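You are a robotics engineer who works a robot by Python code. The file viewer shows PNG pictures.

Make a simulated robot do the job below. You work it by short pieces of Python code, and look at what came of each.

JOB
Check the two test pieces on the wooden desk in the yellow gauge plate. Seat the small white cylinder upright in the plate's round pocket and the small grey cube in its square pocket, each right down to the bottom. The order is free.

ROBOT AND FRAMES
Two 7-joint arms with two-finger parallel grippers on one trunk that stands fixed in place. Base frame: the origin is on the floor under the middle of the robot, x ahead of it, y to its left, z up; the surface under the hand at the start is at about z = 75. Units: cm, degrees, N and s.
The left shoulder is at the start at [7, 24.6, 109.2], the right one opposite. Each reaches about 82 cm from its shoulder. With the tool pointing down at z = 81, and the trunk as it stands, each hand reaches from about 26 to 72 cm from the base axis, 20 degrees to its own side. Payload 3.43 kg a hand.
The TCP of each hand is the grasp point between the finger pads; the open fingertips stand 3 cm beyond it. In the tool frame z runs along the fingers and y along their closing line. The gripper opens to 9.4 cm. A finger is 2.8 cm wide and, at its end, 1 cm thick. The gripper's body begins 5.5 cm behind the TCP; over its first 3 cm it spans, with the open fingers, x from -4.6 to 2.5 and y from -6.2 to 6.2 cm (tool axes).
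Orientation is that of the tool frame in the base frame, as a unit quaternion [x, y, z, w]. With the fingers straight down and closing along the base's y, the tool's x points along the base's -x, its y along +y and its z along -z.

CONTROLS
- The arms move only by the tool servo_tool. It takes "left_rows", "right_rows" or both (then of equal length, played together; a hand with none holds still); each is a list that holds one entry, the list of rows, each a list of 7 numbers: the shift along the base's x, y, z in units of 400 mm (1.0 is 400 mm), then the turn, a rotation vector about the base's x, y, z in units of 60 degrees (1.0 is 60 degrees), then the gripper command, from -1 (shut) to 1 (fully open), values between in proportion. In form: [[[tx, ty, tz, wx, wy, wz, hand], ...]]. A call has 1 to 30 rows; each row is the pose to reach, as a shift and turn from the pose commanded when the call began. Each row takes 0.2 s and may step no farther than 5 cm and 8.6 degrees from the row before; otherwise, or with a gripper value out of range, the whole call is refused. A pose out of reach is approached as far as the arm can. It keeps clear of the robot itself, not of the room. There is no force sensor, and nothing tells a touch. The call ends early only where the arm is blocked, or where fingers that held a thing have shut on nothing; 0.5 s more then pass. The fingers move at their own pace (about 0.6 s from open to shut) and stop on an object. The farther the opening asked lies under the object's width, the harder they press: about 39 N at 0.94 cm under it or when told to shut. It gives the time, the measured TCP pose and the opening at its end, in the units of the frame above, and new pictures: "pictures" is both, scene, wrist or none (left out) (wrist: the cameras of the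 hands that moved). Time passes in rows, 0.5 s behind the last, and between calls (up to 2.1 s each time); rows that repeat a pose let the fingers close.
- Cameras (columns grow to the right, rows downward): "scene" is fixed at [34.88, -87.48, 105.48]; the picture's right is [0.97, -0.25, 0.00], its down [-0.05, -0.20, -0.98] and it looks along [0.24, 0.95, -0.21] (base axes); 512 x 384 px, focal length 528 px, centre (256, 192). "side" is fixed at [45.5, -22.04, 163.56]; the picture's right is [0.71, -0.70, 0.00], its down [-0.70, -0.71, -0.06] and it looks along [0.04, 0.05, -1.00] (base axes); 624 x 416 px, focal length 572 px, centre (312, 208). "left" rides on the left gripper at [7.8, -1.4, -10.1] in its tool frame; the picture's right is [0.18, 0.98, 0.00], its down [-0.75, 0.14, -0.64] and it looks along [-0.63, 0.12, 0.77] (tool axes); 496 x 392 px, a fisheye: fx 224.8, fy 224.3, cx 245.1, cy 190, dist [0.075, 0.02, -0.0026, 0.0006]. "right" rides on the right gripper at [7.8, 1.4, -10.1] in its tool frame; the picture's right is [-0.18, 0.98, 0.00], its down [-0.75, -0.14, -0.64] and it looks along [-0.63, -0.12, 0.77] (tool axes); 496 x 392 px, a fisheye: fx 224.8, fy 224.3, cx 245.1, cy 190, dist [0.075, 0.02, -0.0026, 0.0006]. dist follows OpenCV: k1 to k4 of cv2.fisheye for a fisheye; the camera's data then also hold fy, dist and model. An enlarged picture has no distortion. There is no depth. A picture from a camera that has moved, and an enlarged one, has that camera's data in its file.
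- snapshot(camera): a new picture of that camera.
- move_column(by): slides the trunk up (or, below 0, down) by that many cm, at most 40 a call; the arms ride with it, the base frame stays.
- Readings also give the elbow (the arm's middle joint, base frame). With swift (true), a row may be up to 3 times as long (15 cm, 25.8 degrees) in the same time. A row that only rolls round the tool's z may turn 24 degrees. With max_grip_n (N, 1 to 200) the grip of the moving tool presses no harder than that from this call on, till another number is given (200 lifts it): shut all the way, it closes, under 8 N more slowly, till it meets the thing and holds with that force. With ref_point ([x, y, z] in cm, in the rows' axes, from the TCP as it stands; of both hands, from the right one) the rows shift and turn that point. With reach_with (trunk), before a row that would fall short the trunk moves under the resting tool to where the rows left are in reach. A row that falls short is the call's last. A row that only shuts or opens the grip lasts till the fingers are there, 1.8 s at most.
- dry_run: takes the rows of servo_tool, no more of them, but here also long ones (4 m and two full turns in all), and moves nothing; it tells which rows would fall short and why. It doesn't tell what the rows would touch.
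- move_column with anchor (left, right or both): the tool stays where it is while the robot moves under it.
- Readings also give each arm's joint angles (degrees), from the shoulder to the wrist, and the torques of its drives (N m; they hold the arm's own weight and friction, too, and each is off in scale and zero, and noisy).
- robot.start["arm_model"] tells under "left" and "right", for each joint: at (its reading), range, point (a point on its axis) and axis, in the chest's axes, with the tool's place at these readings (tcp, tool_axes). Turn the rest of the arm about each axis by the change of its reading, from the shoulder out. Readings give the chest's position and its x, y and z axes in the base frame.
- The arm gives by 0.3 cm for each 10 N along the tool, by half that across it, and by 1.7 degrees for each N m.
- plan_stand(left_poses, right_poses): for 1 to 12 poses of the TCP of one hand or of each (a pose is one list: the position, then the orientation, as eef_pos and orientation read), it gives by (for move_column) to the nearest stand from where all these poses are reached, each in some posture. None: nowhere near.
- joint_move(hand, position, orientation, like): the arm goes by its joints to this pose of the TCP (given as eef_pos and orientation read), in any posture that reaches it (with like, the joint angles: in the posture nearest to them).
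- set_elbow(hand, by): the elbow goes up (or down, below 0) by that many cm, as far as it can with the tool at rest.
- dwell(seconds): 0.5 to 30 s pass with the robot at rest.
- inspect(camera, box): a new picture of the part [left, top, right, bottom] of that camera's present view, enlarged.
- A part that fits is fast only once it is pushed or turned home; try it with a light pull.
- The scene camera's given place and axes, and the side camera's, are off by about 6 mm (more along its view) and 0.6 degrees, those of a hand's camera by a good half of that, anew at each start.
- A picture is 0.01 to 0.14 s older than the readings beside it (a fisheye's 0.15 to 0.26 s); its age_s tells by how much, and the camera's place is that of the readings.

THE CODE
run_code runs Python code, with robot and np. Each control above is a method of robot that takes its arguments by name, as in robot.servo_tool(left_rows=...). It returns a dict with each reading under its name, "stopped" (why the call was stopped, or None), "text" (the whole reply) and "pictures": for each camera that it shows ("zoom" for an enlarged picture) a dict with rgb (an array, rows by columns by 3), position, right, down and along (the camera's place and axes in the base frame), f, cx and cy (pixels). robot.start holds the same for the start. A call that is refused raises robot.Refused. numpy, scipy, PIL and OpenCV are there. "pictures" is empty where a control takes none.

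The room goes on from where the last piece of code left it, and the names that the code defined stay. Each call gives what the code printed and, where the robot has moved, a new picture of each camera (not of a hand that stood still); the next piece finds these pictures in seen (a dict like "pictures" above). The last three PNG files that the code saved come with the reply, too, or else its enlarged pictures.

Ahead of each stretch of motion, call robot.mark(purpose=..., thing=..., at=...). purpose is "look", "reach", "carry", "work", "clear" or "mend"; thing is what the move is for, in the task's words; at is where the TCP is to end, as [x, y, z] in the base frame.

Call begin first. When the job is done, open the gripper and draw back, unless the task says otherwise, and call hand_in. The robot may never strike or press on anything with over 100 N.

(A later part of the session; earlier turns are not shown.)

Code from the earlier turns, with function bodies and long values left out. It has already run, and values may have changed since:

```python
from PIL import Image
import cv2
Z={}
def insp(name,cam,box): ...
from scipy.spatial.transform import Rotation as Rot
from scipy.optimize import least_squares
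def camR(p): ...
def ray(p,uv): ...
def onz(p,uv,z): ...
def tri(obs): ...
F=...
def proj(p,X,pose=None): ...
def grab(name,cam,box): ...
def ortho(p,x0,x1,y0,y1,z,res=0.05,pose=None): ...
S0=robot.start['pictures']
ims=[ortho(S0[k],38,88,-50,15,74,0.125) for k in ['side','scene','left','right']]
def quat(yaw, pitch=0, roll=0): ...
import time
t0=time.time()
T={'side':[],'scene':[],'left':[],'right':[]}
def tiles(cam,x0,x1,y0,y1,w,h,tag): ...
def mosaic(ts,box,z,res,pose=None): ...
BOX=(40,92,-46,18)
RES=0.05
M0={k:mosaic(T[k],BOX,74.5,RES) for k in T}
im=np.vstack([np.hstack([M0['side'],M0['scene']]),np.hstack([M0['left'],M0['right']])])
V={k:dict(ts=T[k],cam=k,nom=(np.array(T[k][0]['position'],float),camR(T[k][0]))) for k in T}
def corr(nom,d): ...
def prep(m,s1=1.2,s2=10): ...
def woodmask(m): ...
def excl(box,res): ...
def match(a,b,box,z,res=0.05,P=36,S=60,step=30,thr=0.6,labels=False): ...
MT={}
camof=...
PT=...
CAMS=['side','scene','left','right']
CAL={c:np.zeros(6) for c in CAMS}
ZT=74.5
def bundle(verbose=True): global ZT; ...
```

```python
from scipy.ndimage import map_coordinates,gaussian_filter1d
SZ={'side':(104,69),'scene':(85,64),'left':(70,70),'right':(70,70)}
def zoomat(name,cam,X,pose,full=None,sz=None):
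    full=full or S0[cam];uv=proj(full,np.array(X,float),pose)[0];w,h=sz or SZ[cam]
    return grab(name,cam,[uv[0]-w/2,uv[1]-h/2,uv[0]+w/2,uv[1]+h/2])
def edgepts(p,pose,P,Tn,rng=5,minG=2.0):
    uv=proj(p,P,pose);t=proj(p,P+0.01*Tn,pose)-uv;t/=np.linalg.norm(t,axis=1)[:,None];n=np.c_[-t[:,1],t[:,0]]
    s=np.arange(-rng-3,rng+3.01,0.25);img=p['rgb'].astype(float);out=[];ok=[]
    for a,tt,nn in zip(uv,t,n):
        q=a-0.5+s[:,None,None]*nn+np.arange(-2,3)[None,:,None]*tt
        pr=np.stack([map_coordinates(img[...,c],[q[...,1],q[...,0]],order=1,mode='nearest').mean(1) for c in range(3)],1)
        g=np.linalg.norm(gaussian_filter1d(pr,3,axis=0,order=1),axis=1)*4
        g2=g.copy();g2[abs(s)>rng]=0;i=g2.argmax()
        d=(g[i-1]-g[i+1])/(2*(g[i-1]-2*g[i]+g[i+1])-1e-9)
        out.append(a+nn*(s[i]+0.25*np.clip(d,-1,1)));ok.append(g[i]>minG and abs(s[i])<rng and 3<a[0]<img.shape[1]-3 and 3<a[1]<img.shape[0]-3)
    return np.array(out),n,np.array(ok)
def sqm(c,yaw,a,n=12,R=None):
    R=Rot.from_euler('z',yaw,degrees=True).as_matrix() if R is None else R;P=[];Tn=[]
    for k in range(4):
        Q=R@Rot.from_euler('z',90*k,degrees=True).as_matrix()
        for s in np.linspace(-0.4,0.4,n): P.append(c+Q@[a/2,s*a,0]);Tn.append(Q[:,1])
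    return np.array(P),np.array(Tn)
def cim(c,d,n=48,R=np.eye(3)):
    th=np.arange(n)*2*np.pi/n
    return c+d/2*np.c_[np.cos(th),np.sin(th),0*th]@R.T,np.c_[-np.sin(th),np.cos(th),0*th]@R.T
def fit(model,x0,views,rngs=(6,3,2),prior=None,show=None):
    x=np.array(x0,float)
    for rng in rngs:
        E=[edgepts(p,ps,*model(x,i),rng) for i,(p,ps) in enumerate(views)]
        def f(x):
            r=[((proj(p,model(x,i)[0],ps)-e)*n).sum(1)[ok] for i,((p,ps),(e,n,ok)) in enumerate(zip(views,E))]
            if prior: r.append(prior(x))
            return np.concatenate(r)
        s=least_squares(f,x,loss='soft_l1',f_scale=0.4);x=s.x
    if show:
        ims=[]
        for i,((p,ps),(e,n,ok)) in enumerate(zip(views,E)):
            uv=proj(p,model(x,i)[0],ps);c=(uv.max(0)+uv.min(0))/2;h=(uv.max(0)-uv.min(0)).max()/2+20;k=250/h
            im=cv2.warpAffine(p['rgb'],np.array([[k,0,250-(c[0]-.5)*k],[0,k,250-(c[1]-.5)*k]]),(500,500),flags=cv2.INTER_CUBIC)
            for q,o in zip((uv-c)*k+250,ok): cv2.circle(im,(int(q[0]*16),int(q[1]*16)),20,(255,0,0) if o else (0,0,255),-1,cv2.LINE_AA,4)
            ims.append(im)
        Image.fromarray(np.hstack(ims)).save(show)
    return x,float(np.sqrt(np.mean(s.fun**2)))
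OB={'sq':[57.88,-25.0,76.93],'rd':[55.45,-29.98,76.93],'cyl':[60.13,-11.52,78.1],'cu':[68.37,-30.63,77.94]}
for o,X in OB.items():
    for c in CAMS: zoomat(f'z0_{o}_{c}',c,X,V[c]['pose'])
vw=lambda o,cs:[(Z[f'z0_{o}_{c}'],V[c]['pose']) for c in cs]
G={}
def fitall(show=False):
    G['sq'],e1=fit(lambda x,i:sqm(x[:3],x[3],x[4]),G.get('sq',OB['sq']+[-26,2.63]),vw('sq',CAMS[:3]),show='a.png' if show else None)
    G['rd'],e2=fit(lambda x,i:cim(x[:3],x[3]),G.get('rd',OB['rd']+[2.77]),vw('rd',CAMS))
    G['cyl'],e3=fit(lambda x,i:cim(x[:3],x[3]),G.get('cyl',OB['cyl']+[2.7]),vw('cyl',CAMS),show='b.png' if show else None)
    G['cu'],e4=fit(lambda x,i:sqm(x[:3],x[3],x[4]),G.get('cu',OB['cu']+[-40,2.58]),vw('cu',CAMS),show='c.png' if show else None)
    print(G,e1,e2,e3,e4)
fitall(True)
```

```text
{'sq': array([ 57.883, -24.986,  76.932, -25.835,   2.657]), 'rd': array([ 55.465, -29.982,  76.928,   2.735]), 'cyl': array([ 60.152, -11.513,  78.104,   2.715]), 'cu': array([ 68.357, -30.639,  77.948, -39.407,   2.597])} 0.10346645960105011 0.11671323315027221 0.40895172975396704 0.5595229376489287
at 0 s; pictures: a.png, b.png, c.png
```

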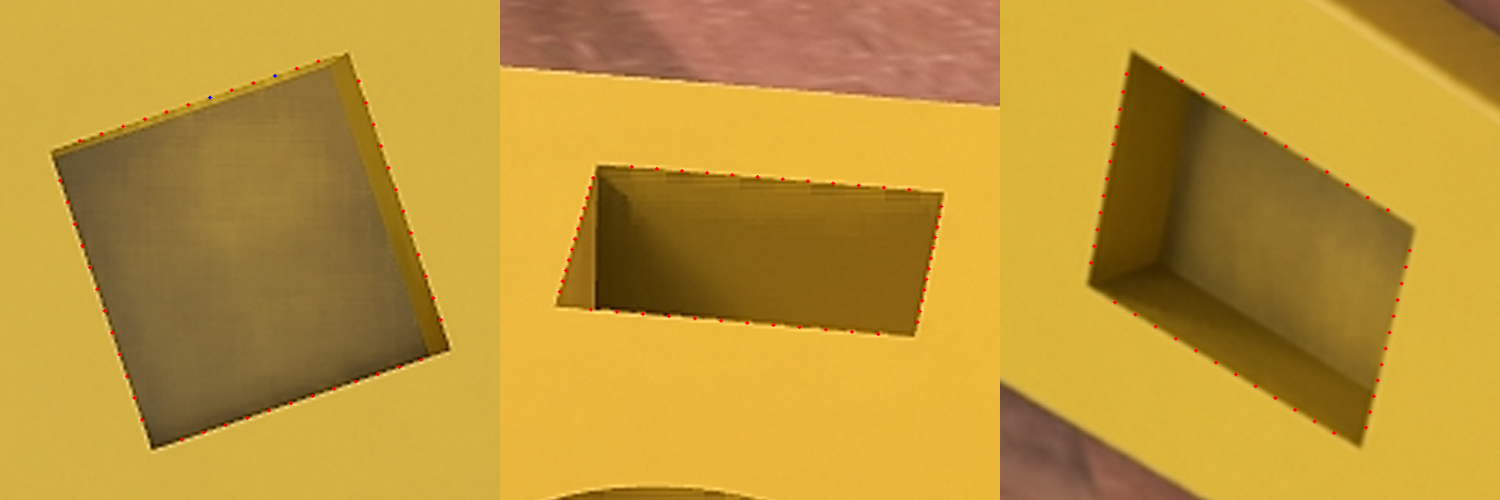

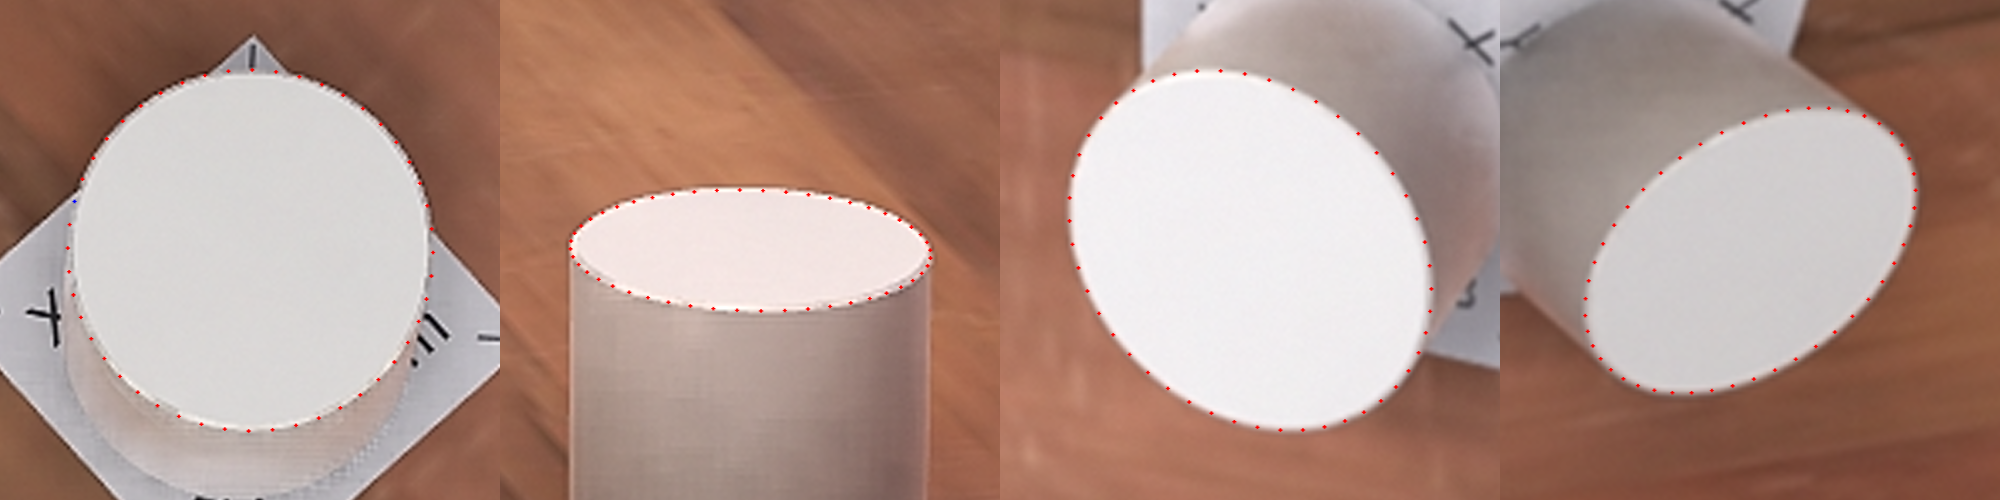

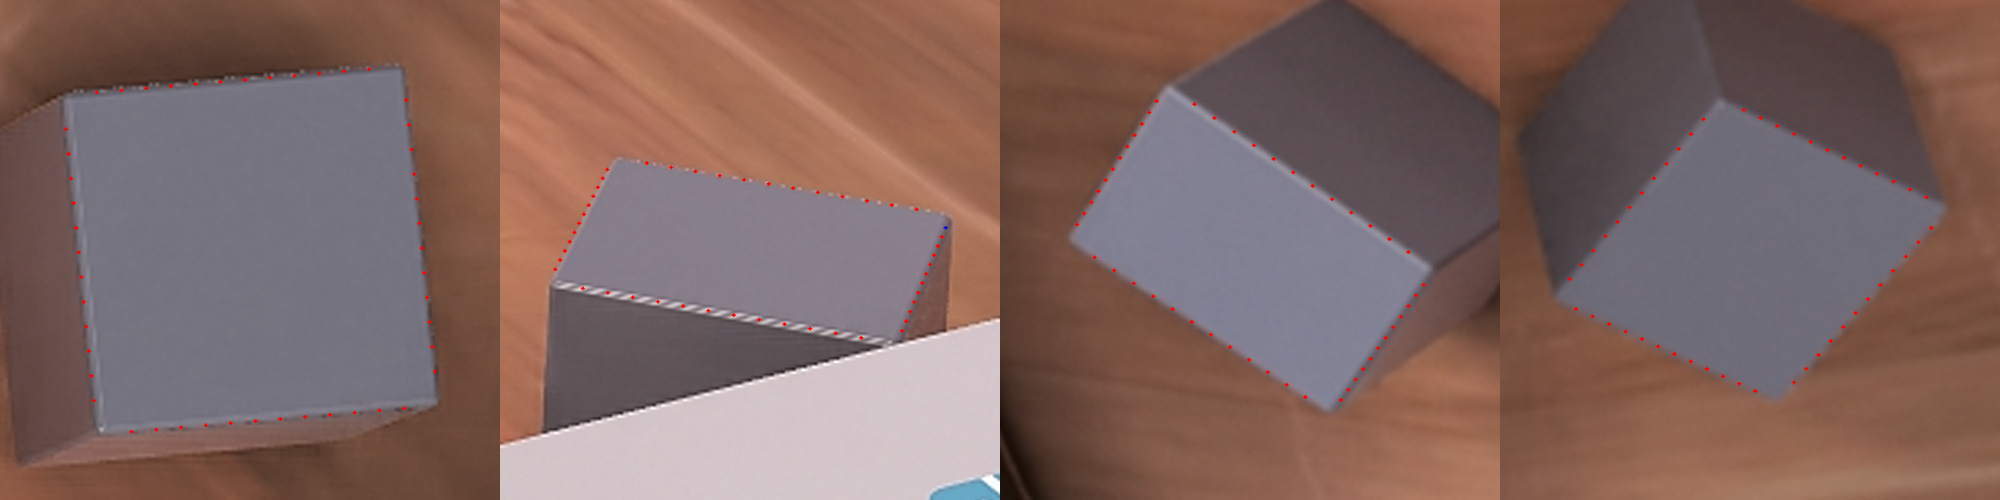

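```python
p=grab('fing_sc','scene',[190,40,310,130]);Image.fromarray(p['rgb']).resize((1024,768),Image.BICUBIC).save('a.png')
for h in('left','right'):
    P=np.array(robot.start[h+'_eef_pos'])
    print(h,2*proj(p,P+np.array([[-1.4,-5.7,-3],[1.4,-5.7,-3],[-1.4,4.7,-3],[1.4,4.7,-3]]),V['scene']['pose']))
p=grab('fing_r','right',[90,100,400,280]);Image.fromarray(p['rgb']).save('b.png')
AM=robot.start['arm_model']
def fk(q,h='right'):
    m=AM[h];R=np.eye(3);t=np.zeros(3);pts=[]
    for i in range(7):
        a=np.array(m['axis'][i]);a=a/np.linalg.norm(a);p0=np.array(m['point'][i]);pts.append(R@p0+t)
        Ri=Rot.from_rotvec(a*np.radians(q[i]-m['at'][i])).as_matrix()
        t=R@(p0-Ri@p0)+t;R=R@Ri
    return R@np.array(m['tcp'])+t,R@np.array(m['tool_axes']).T,np.array(pts)
def ik(P,Q,cz,q0,h='right',w=1e-3):
    lo,hi=np.array(AM[h]['range']).T;Rt=Rot.from_quat(Q)
    def f(q):
        p,R,_=fk(q,h);return np.r_[p+[0,0,cz]-P,20*(Rot.from_matrix(R)*Rt.inv()).as_rotvec(),w*(q-q0)]
    s=least_squares(f,np.clip(q0,lo+3.1,hi-3.1),bounds=(lo+3,hi-3));return s.x,np.linalg.norm(s.fun[:6])
def tcp_for(top,Q,dep=0.8):
    return np.array(top)-[0,0,dep]-3*Rot.from_quat(Q).as_matrix()[:,2]
q0=np.array(robot.start['right_joint angles'])
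for cz in (109.2,104,99):
    for nm,top,yaw,pits in [('cube',G['cu'][:3],-39.4,(10,15,20,25)),('cyl',G['cyl'][:3],-15,(0,10,15)),('sq',G['sq'][:3]+[0,0,1.4],-25.8,(20,))]:
        for pit in pits:
            Q=quat(yaw,pit);q,e=ik(tcp_for(top,Q),Q,cz,q0);print(cz,nm,pit,q.round(0),round(e,2),(fk(q)[2][[3,5]]+[0,0,cz]).round(0).tolist())
```

```text
left [[492.85  748.111]
 [639.221 744.514]
 [383.371 709.856]
 [515.04  706.898]]
right [[411.541 624.896]
 [685.544 619.93 ]
 [238.429 581.695]
 [465.046 578.125]]
109.2 cube 10 [ 84.   7.  -7.   5. 161.  95. 169.] 6.43 [[35.0, -28.0, 103.0], [68.0, -33.0, 100.0]]
109.2 cube 15 [ 84.   7.  -7.   5. 161.  92. 169.] 7.58 [[35.0, -28.0, 103.0], [68.0, -32.0, 100.0]]
109.2 cube 20 [ 84.   6.  -7.   5. 161.  90. 169.] 8.8 [[35.0, -28.0, 103.0], [68.0, -32.0, 100.0]]
109.2 cube 25 [ 84.   6.  -6.   5. 161.  87. 169.] 10.05 [[35.0, -28.0, 103.0], [68.0, -32.0, 99.0]]
109.2 cyl 0 [ 83. -14. -16.   5. 161. 109. 169.] 5.27 [[35.0, -19.0, 103.0], [67.0, -11.0, 99.0]]
109.2 cyl 10 [105. -11.   3.  45. 161.  78. 169.] 8.31 [[35.0, -19.0, 114.0], [65.0, -13.0, 100.0]]
109.2 cyl 15 [110.  -8.   7.  54. 161.  68. 169.] 9.6 [[35.0, -20.0, 116.0], [64.0, -14.0, 100.0]]
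109.2 sq 20 [123.  17.   7.  82. 161.  42. 169.] 10.71 [[32.0, -33.0, 122.0], [57.0, -31.0, 99.0]]
104 cube 10 [ 89.   6. -13.   5. 161. 103. 169.] 5.78 [[36.0, -28.0, 101.0], [69.0, -32.0, 100.0]]
104 cube 15 [ 89.   5. -14.   5. 161. 101. 169.] 7.02 [[36.0, -28.0, 101.0], [69.0, -31.0, 100.0]]
104 cube 20 [ 89.   5. -14.   5. 161.  98. 169.] 8.31 [[36.0, -28.0, 101.0], [69.0, -31.0, 100.0]]
104 cube 25 [ 89.   5. -14.   5. 161.  96. 169.] 9.63 [[36.0, -28.0, 100.0], [69.0, -30.0, 100.0]]
104 cyl 0 [109. -13.  -1.  43. 161.  91. 169.] 5.21 [[35.0, -18.0, 111.0], [66.0, -12.0, 99.0]]
104 cyl 10 [115. -12.   3.  52. 161.  80. 169.] 7.88 [[34.0, -19.0, 113.0], [64.0, -13.0, 100.0]]
104 cyl 15 [118. -10.   6.  58. 161.  73. 169.] 9.17 [[34.0, -19.0, 115.0], [63.0, -13.0, 100.0]]
104 sq 20 [131.  12.   4.  83. 161.  50. 169.] 10.33 [[30.0, -30.0, 120.0], [57.0, -30.0, 100.0]]
99 cube 10 [ 93.   5. -19.   5. 161. 109. 169.] 5.02 [[36.0, -28.0, 98.0], [69.0, -31.0, 100.0]]
99 cube 15 [ 93.   4. -19.   5. 161. 107. 169.] 6.31 [[36.0, -28.0, 98.0], [69.0, -30.0, 100.0]]
99 cube 20 [ 93.   4. -20.   5. 161. 105. 169.] 7.64 [[36.0, -27.0, 98.0], [69.0, -29.0, 100.0]]
99 cube 25 [ 93.   3. -21.   5. 161. 103. 169.] 8.99 [[36.0, -27.0, 98.0], [69.0, -29.0, 100.0]]
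99 cyl 0 [118. -14.  -0.  49. 161.  93. 169.] 4.59 [[33.0, -18.0, 109.0], [65.0, -12.0, 100.0]]
99 cyl 10 [ 55.  11. 143.  81. -29. 150. 169.] 0.0 [[32.0, -28.0, 84.0], [56.0, -11.0, 99.0]]
99 cyl 15 [ 52.  10. 144.  85. -34. 149. 169.] 0.25 [[31.0, -28.0, 83.0], [55.0, -10.0, 99.0]]
99 sq 20 [ 49.  30. 144.  98. -33. 156. 169.] 2.25 [[28.0, -38.0, 84.0], [52.0, -20.0, 99.0]]
at 0 s; pictures: a.png, b.png
```

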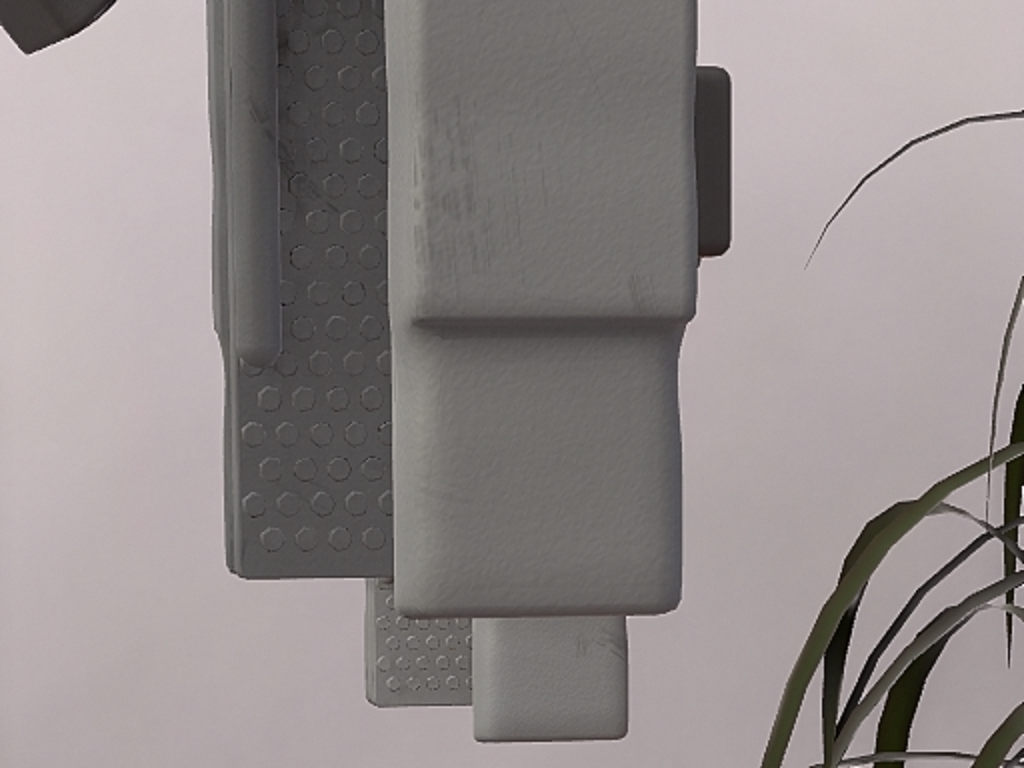

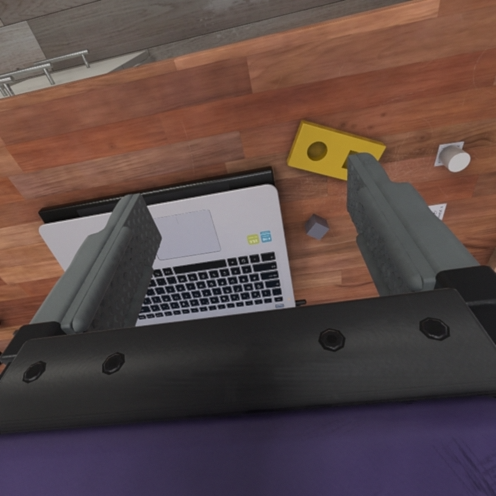

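```python
rng=np.random.default_rng(0)
lo,hi=np.array(AM['right']['range']).T
def allik(P,Q,cz,n=14):
    out=[]
    for k in range(n):
        qs=np.array([rng.uniform(60,150),rng.uniform(0,60),rng.uniform(0,100),60,rng.uniform(-100,150),rng.choice([-100,100]),rng.uniform(-170,170)])
        q,e=ik(P,Q,cz,qs,w=1e-4)
        if e<0.03: out.append(q)
    return sorted(out,key=lambda q:(np.sign(q[5]),q[2]))
for cz in (104,):
  for nm,top,yaw,pit in [('cube',G['cu'][:3],-39.4,15),('cube',G['cu'][:3],-39.4,20),('cube',G['cu'][:3],50.6,25),('cyl',G['cyl'][:3],0,12),('cyl',G['cyl'][:3],40,12)]:
    Q=quat(yaw,pit);print(cz,nm,yaw,pit)
    for q in allik(tcp_for(top,Q),Q,cz): print('   ',q.round(0),(fk(q)[2][[3,5]]+[0,0,cz]).round(0).tolist())
```

```text
104 cube -39.4 15
    [116.   7.   7.  59. -10. -55.  65.] [[34.0, -28.0, 114.0], [64.0, -27.0, 98.0]]
    [110.  22.  35.  59. -43. -67.  82.] [[34.0, -34.0, 111.0], [64.0, -27.0, 98.0]]
    [105.  27.  47.  59. -52. -73.  86.] [[33.0, -36.0, 109.0], [64.0, -27.0, 98.0]]
    [104.  28.  51.  59. -55. -75.  88.] [[33.0, -36.0, 108.0], [64.0, -27.0, 98.0]]
    [103.  29.  53.  59. -57. -76.  88.] [[33.0, -37.0, 108.0], [64.0, -27.0, 98.0]]
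    [ 99.  31.  61.  59. -62. -80.  90.] [[33.0, -37.0, 107.0], [64.0, -27.0, 98.0]]
    [  99.   31.   60.   59.   73.   79. -135.] [[33.0, -37.0, 107.0], [64.0, -27.0, 98.0]]
    [  84.   34.   90.   59.   45.   94. -142.] [[33.0, -38.0, 101.0], [64.0, -27.0, 98.0]]
    [  76.   33.  106.   59.   31.  101. -147.] [[32.0, -38.0, 99.0], [64.0, -27.0, 98.0]]
104 cube -39.4 20
    [115. -15. -26.  65.  37. -47.  41.] [[34.0, -18.0, 113.0], [63.0, -26.0, 98.0]]
    [115. -14. -23.  65.  32. -46.  43.] [[34.0, -19.0, 114.0], [63.0, -26.0, 98.0]]
    [118.   6.   7.  65. -20. -48.  71.] [[34.0, -27.0, 115.0], [63.0, -26.0, 98.0]]
    [118.   7.   8.  65. -21. -48.  71.] [[34.0, -28.0, 115.0], [63.0, -26.0, 98.0]]
    [118.  10.  12.  65. -28. -50.  75.] [[34.0, -29.0, 115.0], [63.0, -26.0, 98.0]]
    [117.  11.  14.  65. -30. -51.  76.] [[34.0, -29.0, 115.0], [63.0, -26.0, 98.0]]
    [ 99.  33.  61.  65. -70. -78.  96.] [[33.0, -38.0, 107.0], [63.0, -26.0, 98.0]]
    [ 98.  34.  65.  65. -72. -80.  96.] [[33.0, -38.0, 106.0], [63.0, -26.0, 98.0]]
    [ 117.   12.   15.   65.  122.   52. -130.] [[34.0, -30.0, 114.0], [63.0, -26.0, 98.0]]
    [  66.   32.  122.   65.   12.  107. -150.] [[31.0, -38.0, 95.0], [63.0, -26.0, 98.0]]
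104 cube 50.6 25
    [114.   7. -15.  58.  60. -61. -72.] [[34.0, -29.0, 113.0], [62.0, -38.0, 97.0]]
    [110.  32.  30.  58.  -6. -55. -45.] [[32.0, -39.0, 110.0], [62.0, -38.0, 97.0]]
    [108.  35.  36.  58. -13. -57. -41.] [[31.0, -40.0, 110.0], [62.0, -38.0, 97.0]]
    [101.  40.  54.  58. -30. -62. -32.] [[31.0, -41.0, 107.0], [62.0, -38.0, 97.0]]
    [ 99.  41.  59.  58. -34. -63. -30.] [[30.0, -42.0, 106.0], [62.0, -38.0, 97.0]]
    [ 86.  44.  84.  58. -51. -72. -22.] [[30.0, -43.0, 102.0], [62.0, -38.0, 97.0]]
    [ 115.   10.   -8.   58. -161.   58.   80.] [[34.0, -30.0, 113.0], [62.0, -38.0, 97.0]]
    [109.  33.  34.  58. 140.  56. 108.] [[31.0, -39.0, 110.0], [62.0, -38.0, 97.0]]
    [107.  36.  40.  58. 132.  58. 111.] [[31.0, -40.0, 109.0], [62.0, -38.0, 97.0]]
    [102.  39.  51.  58. 119.  61. 114.] [[31.0, -41.0, 107.0], [62.0, -38.0, 97.0]]
    [ 60.  37. 136.  58.  43.  96. 109.] [[29.0, -40.0, 94.0], [62.0, -38.0, 97.0]]
    [ 57.  34. 144.  58.  36. 100. 106.] [[29.0, -40.0, 93.0], [62.0, -38.0, 97.0]]
    [ 57.  34. 144.  58.  36. 100. 106.] [[29.0, -40.0, 93.0], [62.0, -38.0, 97.0]]
104 cyl 0 12
    [131. -20.   2.  84.  25. -40.  17.] [[29.0, -15.0, 120.0], [56.0, -12.0, 99.0]]
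    [129.  -6.  15.  84.  -7. -41.  38.] [[31.0, -21.0, 120.0], [56.0, -12.0, 99.0]]
    [113.  20.  48.  84. -55. -64.  71.] [[33.0, -32.0, 113.0], [56.0, -12.0, 99.0]]
    [ 124.    7.   29.   83.  120.   49. -149.] [[32.0, -27.0, 118.0], [56.0, -12.0, 99.0]]
    [ 111.   21.   52.   83.   86.   67. -143.] [[34.0, -33.0, 112.0], [56.0, -12.0, 99.0]]
    [  65.   26.  116.   83.   19.  114. -169.] [[32.0, -35.0, 94.0], [56.0, -12.0, 99.0]]
    [ 50.  15. 140.  83. -14. 132. 169.] [[30.0, -30.0, 87.0], [56.0, -12.0, 99.0]]
    [ 50.  15. 140.  83. -14. 132. 169.] [[30.0, -30.0, 87.0], [56.0, -12.0, 99.0]]
    [ 50.  15. 140.  83. -14. 132. 169.] [[30.0, -30.0, 87.0], [56.0, -12.0, 99.0]]
    [ 50.  15. 140.  83. -14. 132. 169.] [[30.0, -30.0, 87.0], [56.0, -12.0, 99.0]]
104 cyl 40 12
    [130. -20.  -4.  82.  46. -46. -38.] [[30.0, -15.0, 119.0], [57.0, -14.0, 99.0]]
    [130. -16.   1.  82.  36. -44. -34.] [[30.0, -17.0, 120.0], [57.0, -14.0, 99.0]]
    [127.   1.  17.  82.  -2. -42. -10.] [[32.0, -24.0, 119.0], [57.0, -14.0, 99.0]]
    [125.   6.  24.  82. -15. -44.  -1.] [[32.0, -27.0, 118.0], [57.0, -14.0, 99.0]]
    [105.  28.  60.  82. -56. -68.  27.] [[33.0, -36.0, 110.0], [57.0, -14.0, 99.0]]
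    [ 95.  32.  75.  82. -64. -78.  32.] [[33.0, -37.0, 105.0], [57.0, -14.0, 99.0]]
    [ 130.  -20.   -4.   82. -158.   46.  118.] [[30.0, -15.0, 119.0], [57.0, -14.0, 99.0]]
    [124.   9.  27.  82. 135.  46. 159.] [[32.0, -28.0, 118.0], [57.0, -14.0, 99.0]]
    [120.  16.  36.  82. 119.  51. 165.] [[33.0, -31.0, 116.0], [57.0, -14.0, 99.0]]
    [ 56.  23. 132.  82.  13. 118. 141.] [[31.0, -34.0, 90.0], [57.0, -14.0, 99.0]]
    [ 49.  16. 144.  82.  -5. 128. 130.] [[30.0, -31.0, 87.0], [57.0, -14.0, 99.0]]
at 0 s; pictures: none, as the robot has not moved
```

```python
for q4 in (2,20,40,50,60,70,80,90):
    pts=fk([90,20,30,q4,0,60,0])[2];print(q4,np.linalg.norm(pts[5]-pts[1]).round(1),end='; ')
print()
CMD=dict(p=np.array(robot.start['right_eef_pos'],float),R=Rot.from_quat(robot.start['right_orientation']))
def row(P,Q,g):
    R=Q if isinstance(Q,Rot) else Rot.from_quat(Q)
    return [float(v) for v in np.r_[(np.array(P)-CMD['p'])/40,np.degrees((R*CMD['R'].inv()).as_rotvec())/60,g]]
for nm,top,yaw,pit in [('cube',G['cu'][:3],-39.4,15),('cube',G['cu'][:3],-39.4,20),('cube',G['cu'][:3],50.6,20),('cube',G['cu'][:3],50.6,25),('cyl',G['cyl'][:3],-20,10),('cyl',G['cyl'][:3],50,0),('cyl',G['cyl'][:3],50,12),('cyl',G['cyl'][:3],64,15),('sq',G['sq'][:3]+[0,0,1.4],64.2,22)]:
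    Q=quat(yaw,pit);r=robot.dry_run(right_rows=[[row(tcp_for(top,Q),Q,0)]]);print(nm,yaw,pit,r['text'])
grab('lap_s','side',[420,100,624,300]);grab('lap_c','scene',[340,270,512,384]);grab('lap_l','left',[0,60,110,240])
for n in ('lap_s','lap_c','lap_l'): Image.fromarray(Z[n]['rgb']).save(n+'.png')
```

```text
2 62.5; 20 62.5; 40 60.7; 50 59.1; 60 57.1; 70 54.6; 80 51.7; 90 48.4; 
cube -39.4 15 right hand would fall short: row 1 (row 1: joint 3, 7 at its end (1 is at the shoulder); short by 12.4 cm and 16.0 degrees; another posture of the arm reaches the last pose; with reach_with the robot looks for a place from which the rows are in reach)
cube -39.4 20 right hand would fall short: row 1 (row 1: joint 3, 7 at its end (1 is at the shoulder); short by 14.5 cm and 18.0 degrees; another posture of the arm reaches the last pose; with reach_with the robot looks for a place from which the rows are in reach)
cube 50.6 20 every row is in reach
cube 50.6 25 every row is in reach
cyl -20 10 right hand would fall short: row 1 (row 1: joint 3, 7 at its end (1 is at the shoulder); short by 5.4 cm and 3.0 degrees; another posture of the arm reaches the last pose; with reach_with the robot looks for a place from which the rows are in reach)
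cyl 50 0 every row is in reach
cyl 50 12 every row is in reach
cyl 64 15 every row is in reach
sq 64.2 22 every row is in reach
at 0 s; pictures: scene, side, lap_s.png, lap_c.png, lap_l.png
```

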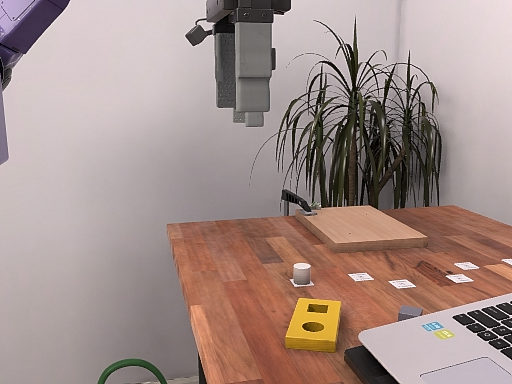

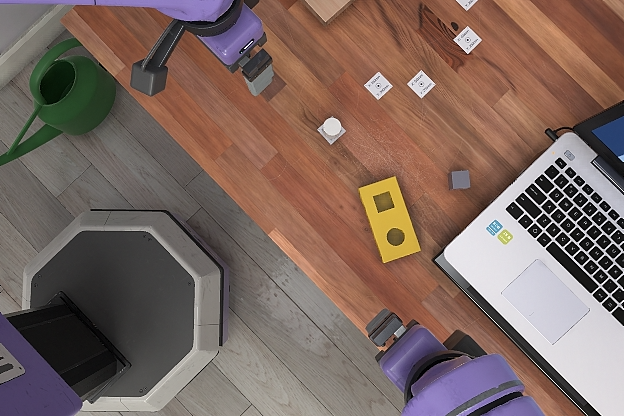

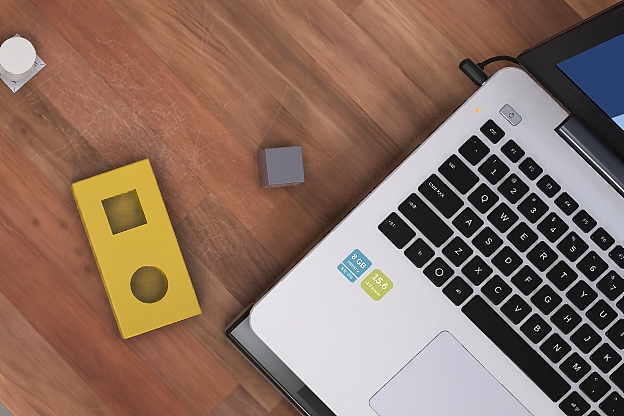

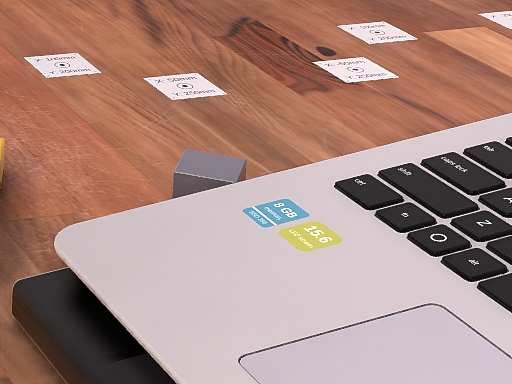

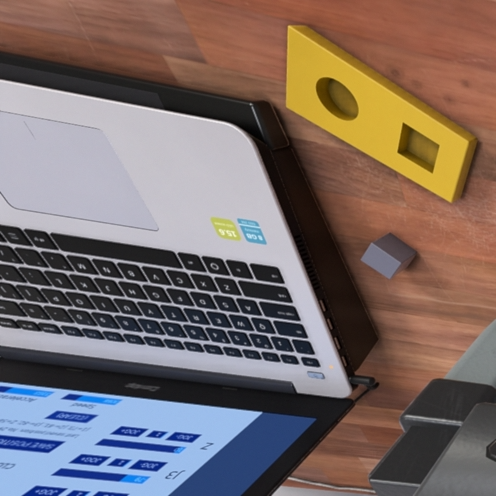

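```python
def rayp(p,pose,uv):
    d=pose[1]@np.array([(uv[0]-p['cx'])/p['f'],(uv[1]-p['cy'])/p['f'],1.]);return pose[0],d/np.linalg.norm(d)
def tri2(obs):
    A=np.zeros((3,3));b=np.zeros(3);rs=[]
    for n,v,uv in obs:
        o,d=rayp(Z[n],V[v]['pose'],uv);M=np.eye(3)-np.outer(d,d);A+=M;b+=M@o;rs.append((o,M))
    X=np.linalg.solve(A,b);return X,[round(float(np.linalg.norm(M@(X-o))),2) for o,M in rs]
L=[tri2([('lap_s','side',a),('lap_l','left',b)]) for a,b in [((356,266),(252,232)),((477,110),(331,367)),((444,330),(158,230))]]
print(L)
n=np.cross(L[1][0]-L[0][0],L[2][0]-L[0][0])
for uv in [(250,318),(300,262),(360,203),(420,145),(340,415)]:
    o,d=rayp(Z['lap_s'],V['side']['pose'],uv);print(o+d*((L[0][0]-o)@n)/(d@n))
for yaw,pit in [(50.6,10),(50.6,14),(50.6,17),(-39.4,8),(-39.4,11)]:
    Q=quat(yaw,pit);P=tcp_for(G['cu'][:3],Q);r=robot.dry_run(right_rows=[[row(P,Q,0)]]);print(yaw,pit,r['text'])
    for cz in (109.2,102):
        print('   ',cz,ik(P,Q,cz,np.array([100,30,50,50,110,70,110.]) if yaw>0 else np.array([100,20,30,50,-30,-70,70.])))
# pocket depth from the left view
p=Z['z0_sq_left'];ps=V['left']['pose']
def botm(x,i):
    P,Tn=sqm(G['sq'][:3]-[0,0,x[0]],G['sq'][3],G['sq'][4]);k=[0,1,2,3,4,5,42,43,44,45,46,47];return P[k],Tn[k]
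print(fit(botm,[1.3],[(p,ps)],show='a.png'))
```

```text
[(array([ 66.393, -38.914,  79.76 ]), [0.0, 0.0]), (array([ 79.578, -36.836,  81.606]), [0.01, 0.01]), (array([ 67.519, -46.237,  80.052]), [0.0, 0.0])]
[ 58.697 -36.485  78.617]
[ 63.882 -36.049  79.35 ]
[ 69.632 -35.944  80.169]
[ 75.259 -35.889  80.972]
[ 58.383 -45.664  78.737]
50.6 10 every row is in reach
    109.2 (array([ 94.348,  25.905,  49.273,  41.18 , 111.122,  72.707, 113.336]), np.float64(0.00011662094372373198))
    102 (array([103.574,  27.998,  47.66 ,  46.464, 109.342,  78.978, 113.545]), np.float64(6.118696201620722e-05))
50.6 14 every row is in reach
    109.2 (array([ 94.866,  29.642,  51.043,  45.684, 112.591,  68.174, 114.245]), np.float64(3.0114073302746187e-05))
    102 (array([104.077,  31.703,  49.432,  50.649, 110.606,  74.593, 114.793]), np.float64(3.048243806381584e-05))
50.6 17 every row is in reach
    109.2 (array([ 94.891,  32.249,  52.43 ,  48.485, 113.781,  65.056, 114.42 ]), np.float64(3.8493385802599746e-05))
    102 (array([104.153,  34.346,  50.78 ,  53.362, 111.603,  71.513, 115.332]), np.float64(6.537843963209994e-05))
-39.4 8 right hand would fall short: row 1 (row 1: joint 3, 7 at its end (1 is at the shoulder); short by 10.2 cm and 12.0 degrees; another posture of the arm reaches the last pose; with reach_with the robot looks for a place from which the rows are in reach)
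    109.2 (array([100.043,  17.584,  32.722,  44.444, -28.034, -68.966,  71.052]), np.float64(5.802422243801948e-05))
    102 (array([109.019,  19.365,  32.873,  49.25 , -25.833, -75.626,  73.89 ]), np.float64(3.9115862138730545e-05))
-39.4 11 right hand would fall short: row 1 (row 1: joint 3, 7 at its end (1 is at the shoulder); short by 11.3 cm and 13.0 degrees; another posture of the arm reaches the last pose; with reach_with the robot looks for a place from which the rows are in reach)
    109.2 (array([102.597,  17.743,  30.317,  49.63 , -31.907, -63.988,  73.409]), np.float64(5.3284418125776326e-05))
    102 (array([111.46 ,  19.5  ,  30.791,  54.057, -29.536, -70.895,  75.666]), np.float64(7.04901356550325e-05))
(array([1.553]), 0.8003931051390264)
at 0 s; pictures: scene, side, a.png
```

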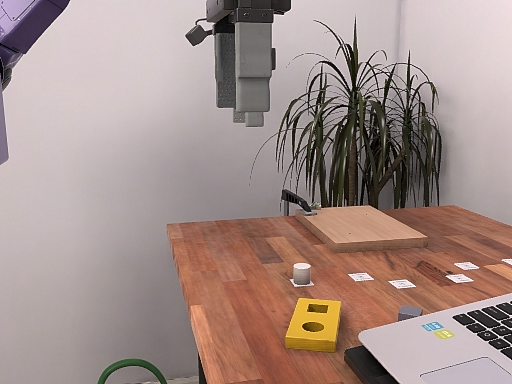

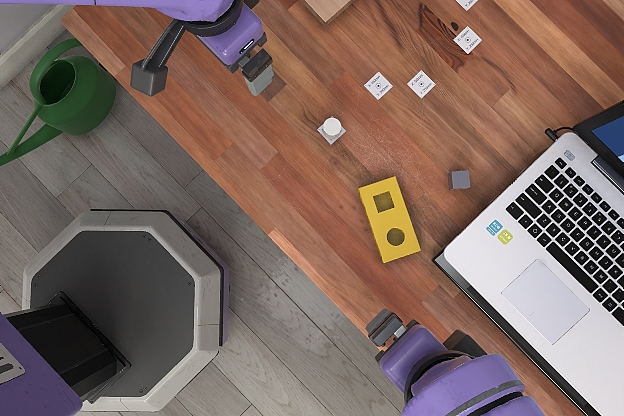

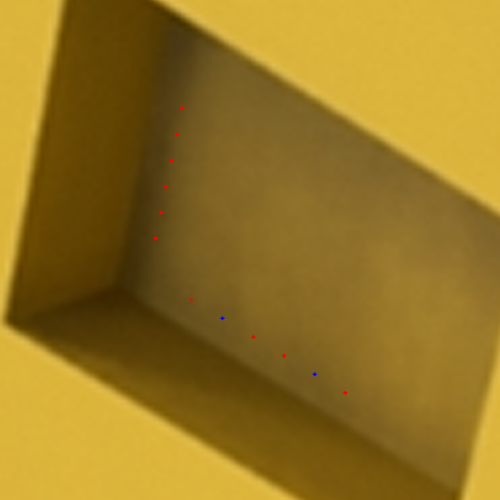

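```python
print(fit(botm,[1.2],[(p,ps)],rngs=(2,2)))
from scipy.spatial.transform import Slerp
CMD['g']=1.0
gcmd=lambda gap:gap/4.7-1
def path(P,Q=None,g=None,via=(),n=None,vmax=3.6,wmax=6.0):
    R1=CMD['R'] if Q is None else (Q if isinstance(Q,Rot) else Rot.from_quat(Q));g=CMD['g'] if g is None else g
    cp=np.array([CMD['p'],*via,P],float);u=np.linspace(0,1,300);C=np.repeat(cp[None],300,0)
    while C.shape[1]>1: C=C[:,:-1]*(1-u)[:,None,None]+C[:,1:]*u[:,None,None]
    C=C[:,0];sl=np.r_[0,np.cumsum(np.linalg.norm(np.diff(C,axis=0),axis=1))]+1e-9*u
    ang=np.degrees((R1*CMD['R'].inv()).magnitude())
    n=n or int(max(2,np.ceil(1.5*max(sl[-1]/vmax,ang/wmax))))
    S=Slerp([0,1],Rot.concatenate([CMD['R'],R1]));out=[]
    for t in np.arange(1,n+1)/n:
        s=min(1,t*t*(3-2*t));out.append((np.array([np.interp(s*sl[-1],sl,C[:,i]) for i in range(3)]),S(s),CMD['g']+(g-CMD['g'])*s))
    return out
LOG=[]
def play(w,dry=False,**kw):
    rows=[row(*x) for x in w]
    if dry: return robot.dry_run(right_rows=[rows])['text']
    r=robot.servo_tool(right_rows=[rows],**kw)
    CMD.update(p=np.array(w[-1][0]),R=w[-1][1],g=w[-1][2]);LOG.append((dict(CMD),r))
    print(r['text']);print('cmd',CMD['p'],'err',np.array(r['right_eef_pos'])-CMD['p'],np.degrees((Rot.from_quat(r['right_orientation'])*CMD['R'].inv()).as_rotvec()))
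    return r
Qc=quat(G['cu'][3]+90,8);Pg=tcp_for(G['cu'][:3],Qc,0.95);ax=Rot.from_quat(Qc).as_matrix()[:,2]
Ph=Pg-3.2*ax
w=path(Ph,Qc,gcmd(4.4),via=[Ph-13*ax]);print(len(w),Pg,Ph)
t=play(w+[(Pg,Rot.from_quat(Qc),0)],dry=True);print(t)
if 'every row' in t:
    robot.mark(purpose='reach',thing='small grey cube',at=[float(v) for v in Pg])
    r=play(w)
```

```text
(array([1.184]), 0.09435818077850523)
15 [ 68.092 -30.961  79.969] [ 67.809 -31.306  83.138]
every row is in reach
time: 3.5
left_eef_pos: [54.25, 0.09, 102.67]
left_orientation: [0.0, 1.0, 0.0, 0.0]
left_finger_gap: 9.41
left_joint angles: [139.5, -8.3, 33.7, 70.0, 8.4, -85.6, 61.3]
left_joint torques: [21.13, 7.2, 2.52, -5.01, 0.03, 0.12, 0.04]
left_elbow: [27.5, 19.04, 129.45]
right_eef_pos: [67.87, -31.16, 83.06]
right_orientation: [-0.425, 0.903, 0.029, 0.063]
right_finger_gap: 4.51
right_joint angles: [94.1, 29.0, 61.1, 43.4, 95.0, 81.1, 115.0]
right_joint torques: [19.4, -0.2, 6.86, -3.24, -0.13, -0.14, -0.02]
right_elbow: [33.64, -36.53, 109.75]
right joints allow a turn about the tool's z of: [50.0, -280.0]
trunk travel left (down, up): [-67.2, 16.8]
chest position: [-0.02, 0.05, 109.21]
chest axes: [[1.0, 0.0, -0.0001], [0.0, 1.0, 0.0002], [0.0001, -0.0002, 1.0]]
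cmd [ 67.809 -31.306  83.138] err [ 0.061  0.146 -0.078] [-0.081 -0.02  -0.189]
at 4 s; pictures: scene, right, side
```

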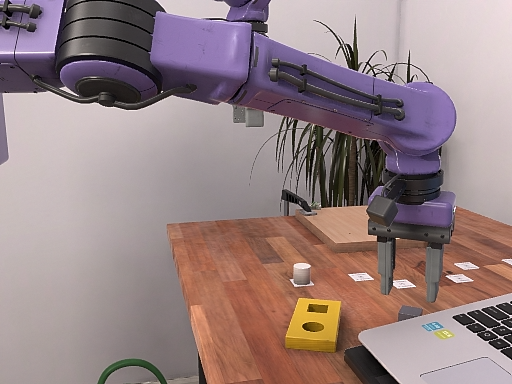

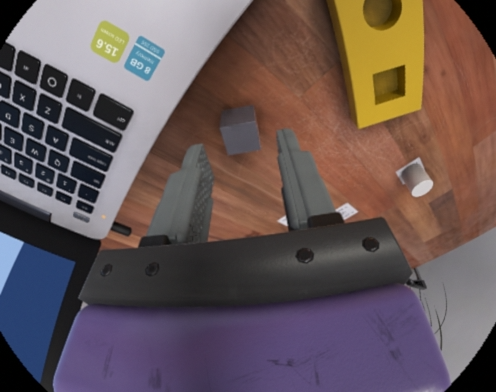

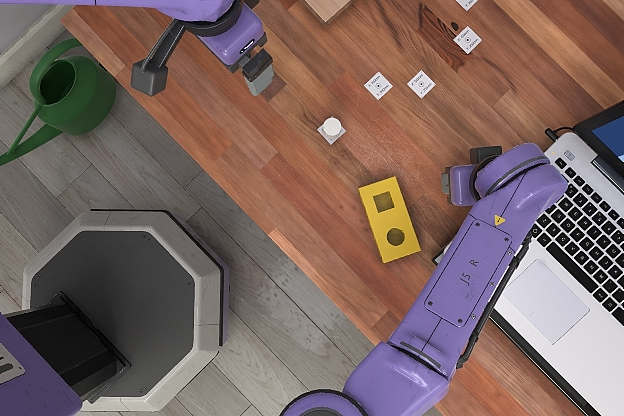

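```python
def handview(tag,box=(150,470,10,230)):
    sn=robot.snapshot(camera='right');full=sn['pictures']['right']
    ts=tiles('right',*box,125,125,tag)
    nom=(np.array(ts[0]['position'],float),camR(ts[0]))
    V[tag]=dict(ts=ts,cam='right',nom=nom,pose=corr(nom,CAL['right']),full=full,sn=sn)
    return sn
sn=handview('r1');print(sn['text']);print(V['r1']['nom'][0],V['r1']['full']['position'],seen['right']['position'])
for rd,nom in((robot.start,V['right']['nom']),(r,V['r1']['nom'])):
    Rt=Rot.from_quat(rd['right_orientation']).as_matrix();print(Rt.T@(nom[0]-rd['right_eef_pos']),(Rt.T@nom[1]).T.ravel())
B1=(50,84,-38,-5)
for S in (20,6):
    for a in ('side','left'): MT[(a,'r1')]=match(a,'r1',B1,ZT,S=S,step=22)
    bundle(S==6)
G.clear()
OB={'sq':tri2([('side_plate','side',(279.4,135.4)),('sc_plate','scene',(281,109.5))])[0].tolist()}
for o,k in (('rd','rd'),('cyl','cyl')): OB[o]=tri2([(n,camof[n],uv) for n,uv in F[k]])[0].tolist()
OB['cu']=np.mean([tri2([(n,camof[n],uv) for n,uv in F[k]])[0] for k in('cu1','cu2','cu3','cu4')],0).tolist()
fitall()
p=grab('h1_sc','scene',[365,260,455,328]);Image.fromarray(p['rgb']).resize((1024,768),Image.BICUBIC).save('a.png')
p=grab('h1_r','right',[170,80,315,225]);Image.fromarray(p['rgb']).resize((992,992),Image.BICUBIC).save('b.png')
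```

```text
taken
[ 60.99 -37.34  91.88] [ 60.99 -37.34  91.88] [ 60.99 -37.34  91.88]
[ 7.61   1.39  -9.953] [-0.186  0.983 -0.004 -0.753 -0.145 -0.642 -0.631 -0.117  0.767]
[  7.839   1.352 -10.002] [-0.183  0.983  0.001 -0.752 -0.14  -0.644 -0.633 -0.119  0.765]
zt 75.03387912858412 0.18291462537794473
side [ 0.172  0.159  0.341  0.134  0.005 -0.039] [0.08  0.083 0.224 0.022 0.02  0.122]
scene [-0.234 -0.644 -0.612  0.514 -0.896  0.136] [0.172 0.162 0.218 0.003 0.12  0.025]
left [-0.223  0.089 -0.015  0.095  0.066 -0.201] [0.093 0.123 0.145 0.076 0.102 0.112]
right [ 0.129 -0.131  0.454 -0.22  -0.21   0.325] [0.098 0.127 0.141 0.055 0.097 0.099]
 view left [-0.012  0.005 -0.     0.013  0.009 -0.027]
 view right [ 0.009 -0.035  0.023 -0.046 -0.1   -0.092]
 view r1 [-0.002  0.028 -0.014  0.017  0.073  0.135]
('side', 'scene') 325 [0.583 0.242] [0.002 0.006]
('side', 'left') 269 [0.306 0.214] [0.002 0.003]
('side', 'right') 269 [0.304 0.298] [0.002 0.004]
('left', 'right') 334 [0.368 0.32 ] [0.003 0.005]
('left', 'scene') 302 [0.458 0.3  ] [0.003 0.007]
('side', 'r1') 121 [0.276 0.121] [0.001 0.003]
('left', 'r1') 84 [0.217 0.152] [0.001 0.002]
sq1 [ 57.411 -23.297  76.635] 0.026
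sq2 [ 59.792 -24.482  76.625] 0.034
sq3 [ 58.656 -26.849  76.642] 0.041
sq4 [ 56.258 -25.686  76.647] 0.011
rd [ 55.574 -30.105  76.625] 0.059
cyl [ 60.304 -11.518  77.816] 0.026
cu1 [ 68.425 -28.938  77.643] 0.002
cu2 [ 70.419 -30.602  77.665] 0.004
cu3 [ 68.747 -32.613  77.666] 0.0
cu4 [ 66.758 -30.945  77.622] 0.017
{'sq': array([ 58.033, -25.077,  76.634, -25.882,   2.676]), 'rd': array([ 55.593, -30.107,  76.63 ,   2.754]), 'cyl': array([ 60.329, -11.509,  77.815,   2.734]), 'cu': array([ 68.577, -30.779,  77.657, -39.455,   2.616])} 0.10370094993904683 0.11747750812208595 0.4091117890347501 0.5594118279569323
at 4 s; pictures: a.png, b.png
```

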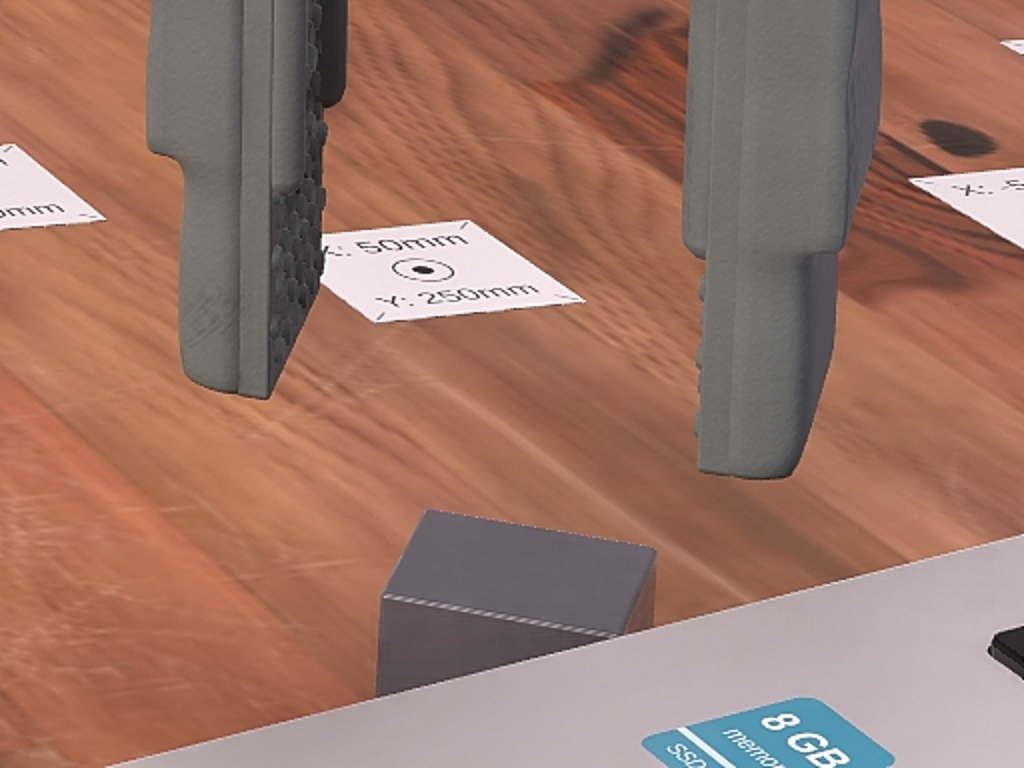

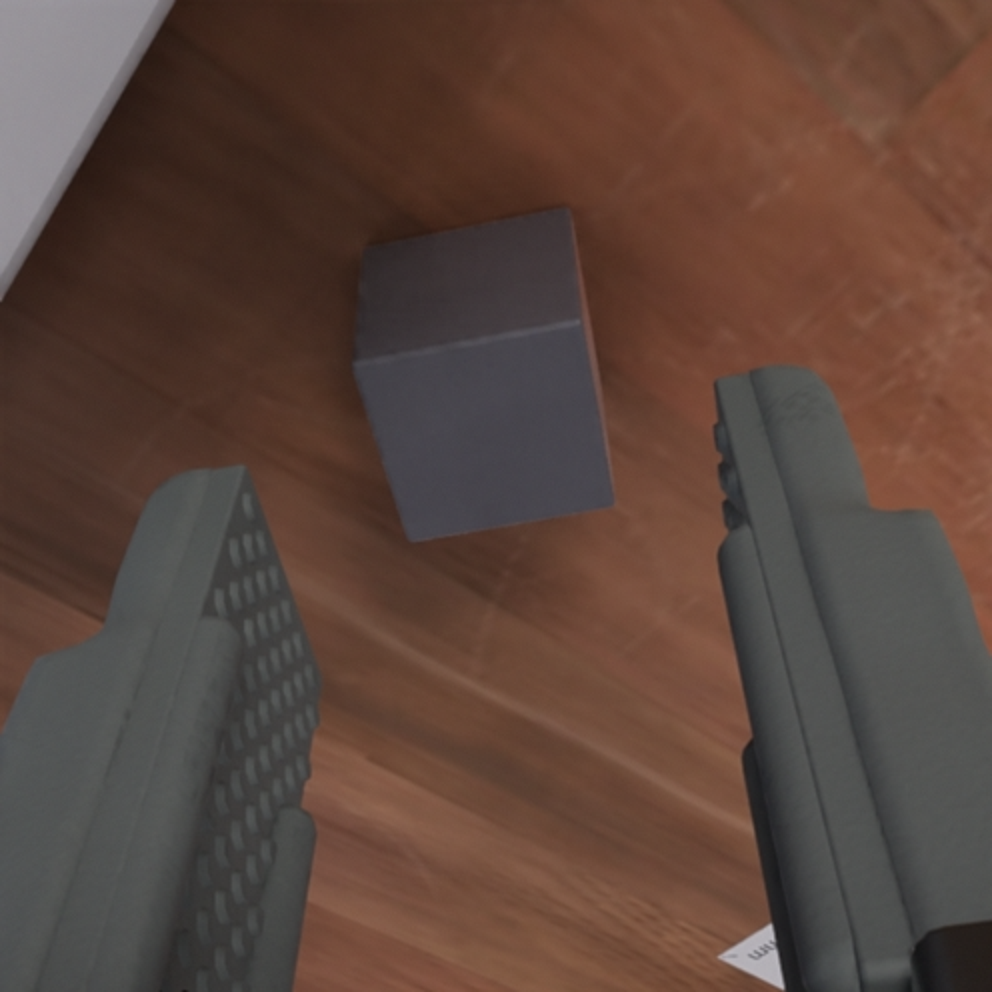

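```python
fa=tri2([('h1_sc','scene',(269.5/2,399.5/2)),('h1_r','r1',(715/2,380/2))]);fb=tri2([('h1_sc','scene',(698/2,470.5/2)),('h1_r','r1',(245.5/2,465/2))])
print(fa,fb)
Rt=CMD['R'].as_matrix()
print(Rt.T@(fa[0]-CMD['p']),Rt.T@(fb[0]-CMD['p']));d=fa[0]-fb[0];print(np.degrees(np.arctan2(d[1],d[0]))-90,np.linalg.norm(d))
print('cam in cmd tool',Rt.T@(V['r1']['pose'][0]-CMD['p']),(Rt.T@V['r1']['pose'][1]).T.ravel())
R0=Rot.from_quat(robot.start['right_orientation']).as_matrix()
print('cam in cmd tool',R0.T@(V['right']['pose'][0]-robot.start['right_eef_pos']),(R0.T@V['right']['pose'][1]).T.ravel())
print('cube top in tool',Rt.T@(G['cu'][:3]-CMD['p']))
for o in ('cu','sq'):
    p=zoomat('z1_'+o,'right',G[o][:3],V['r1']['pose'],V['r1']['full'],(80,80))
    print(fit(lambda x,i:sqm(np.r_[x[:2],G[o][2]],x[2],x[3]),G[o][[0,1,3,4]],[(p,V['r1']['pose'])],show=o+'.png'))
```

```text
(array([ 65.475, -30.566,  79.966]), [0.01, 0.01]) (array([ 69.047, -33.538,  79.984]), [0.02, 0.02])
[1.343 2.273 3.014] [ 1.369 -2.373  2.993]
50.23916229807176 4.646438855353544
cam in cmd tool [ 7.463  1.524 -9.505] [-0.194  0.981 -0.    -0.749 -0.148 -0.646 -0.634 -0.125  0.763]
cam in cmd tool [ 7.408  1.494 -9.481] [-0.193  0.981 -0.002 -0.749 -0.148 -0.646 -0.634 -0.123  0.764]
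cube top in tool [-0.123 -0.259  5.551]
(array([ 68.578, -30.797, -39.339,   2.637]), 0.2230447699174844)
(array([ 58.034, -25.09 , -25.86 ,   2.675]), 0.050558273261277306)
at 4 s; pictures: cu.png, sq.png
```

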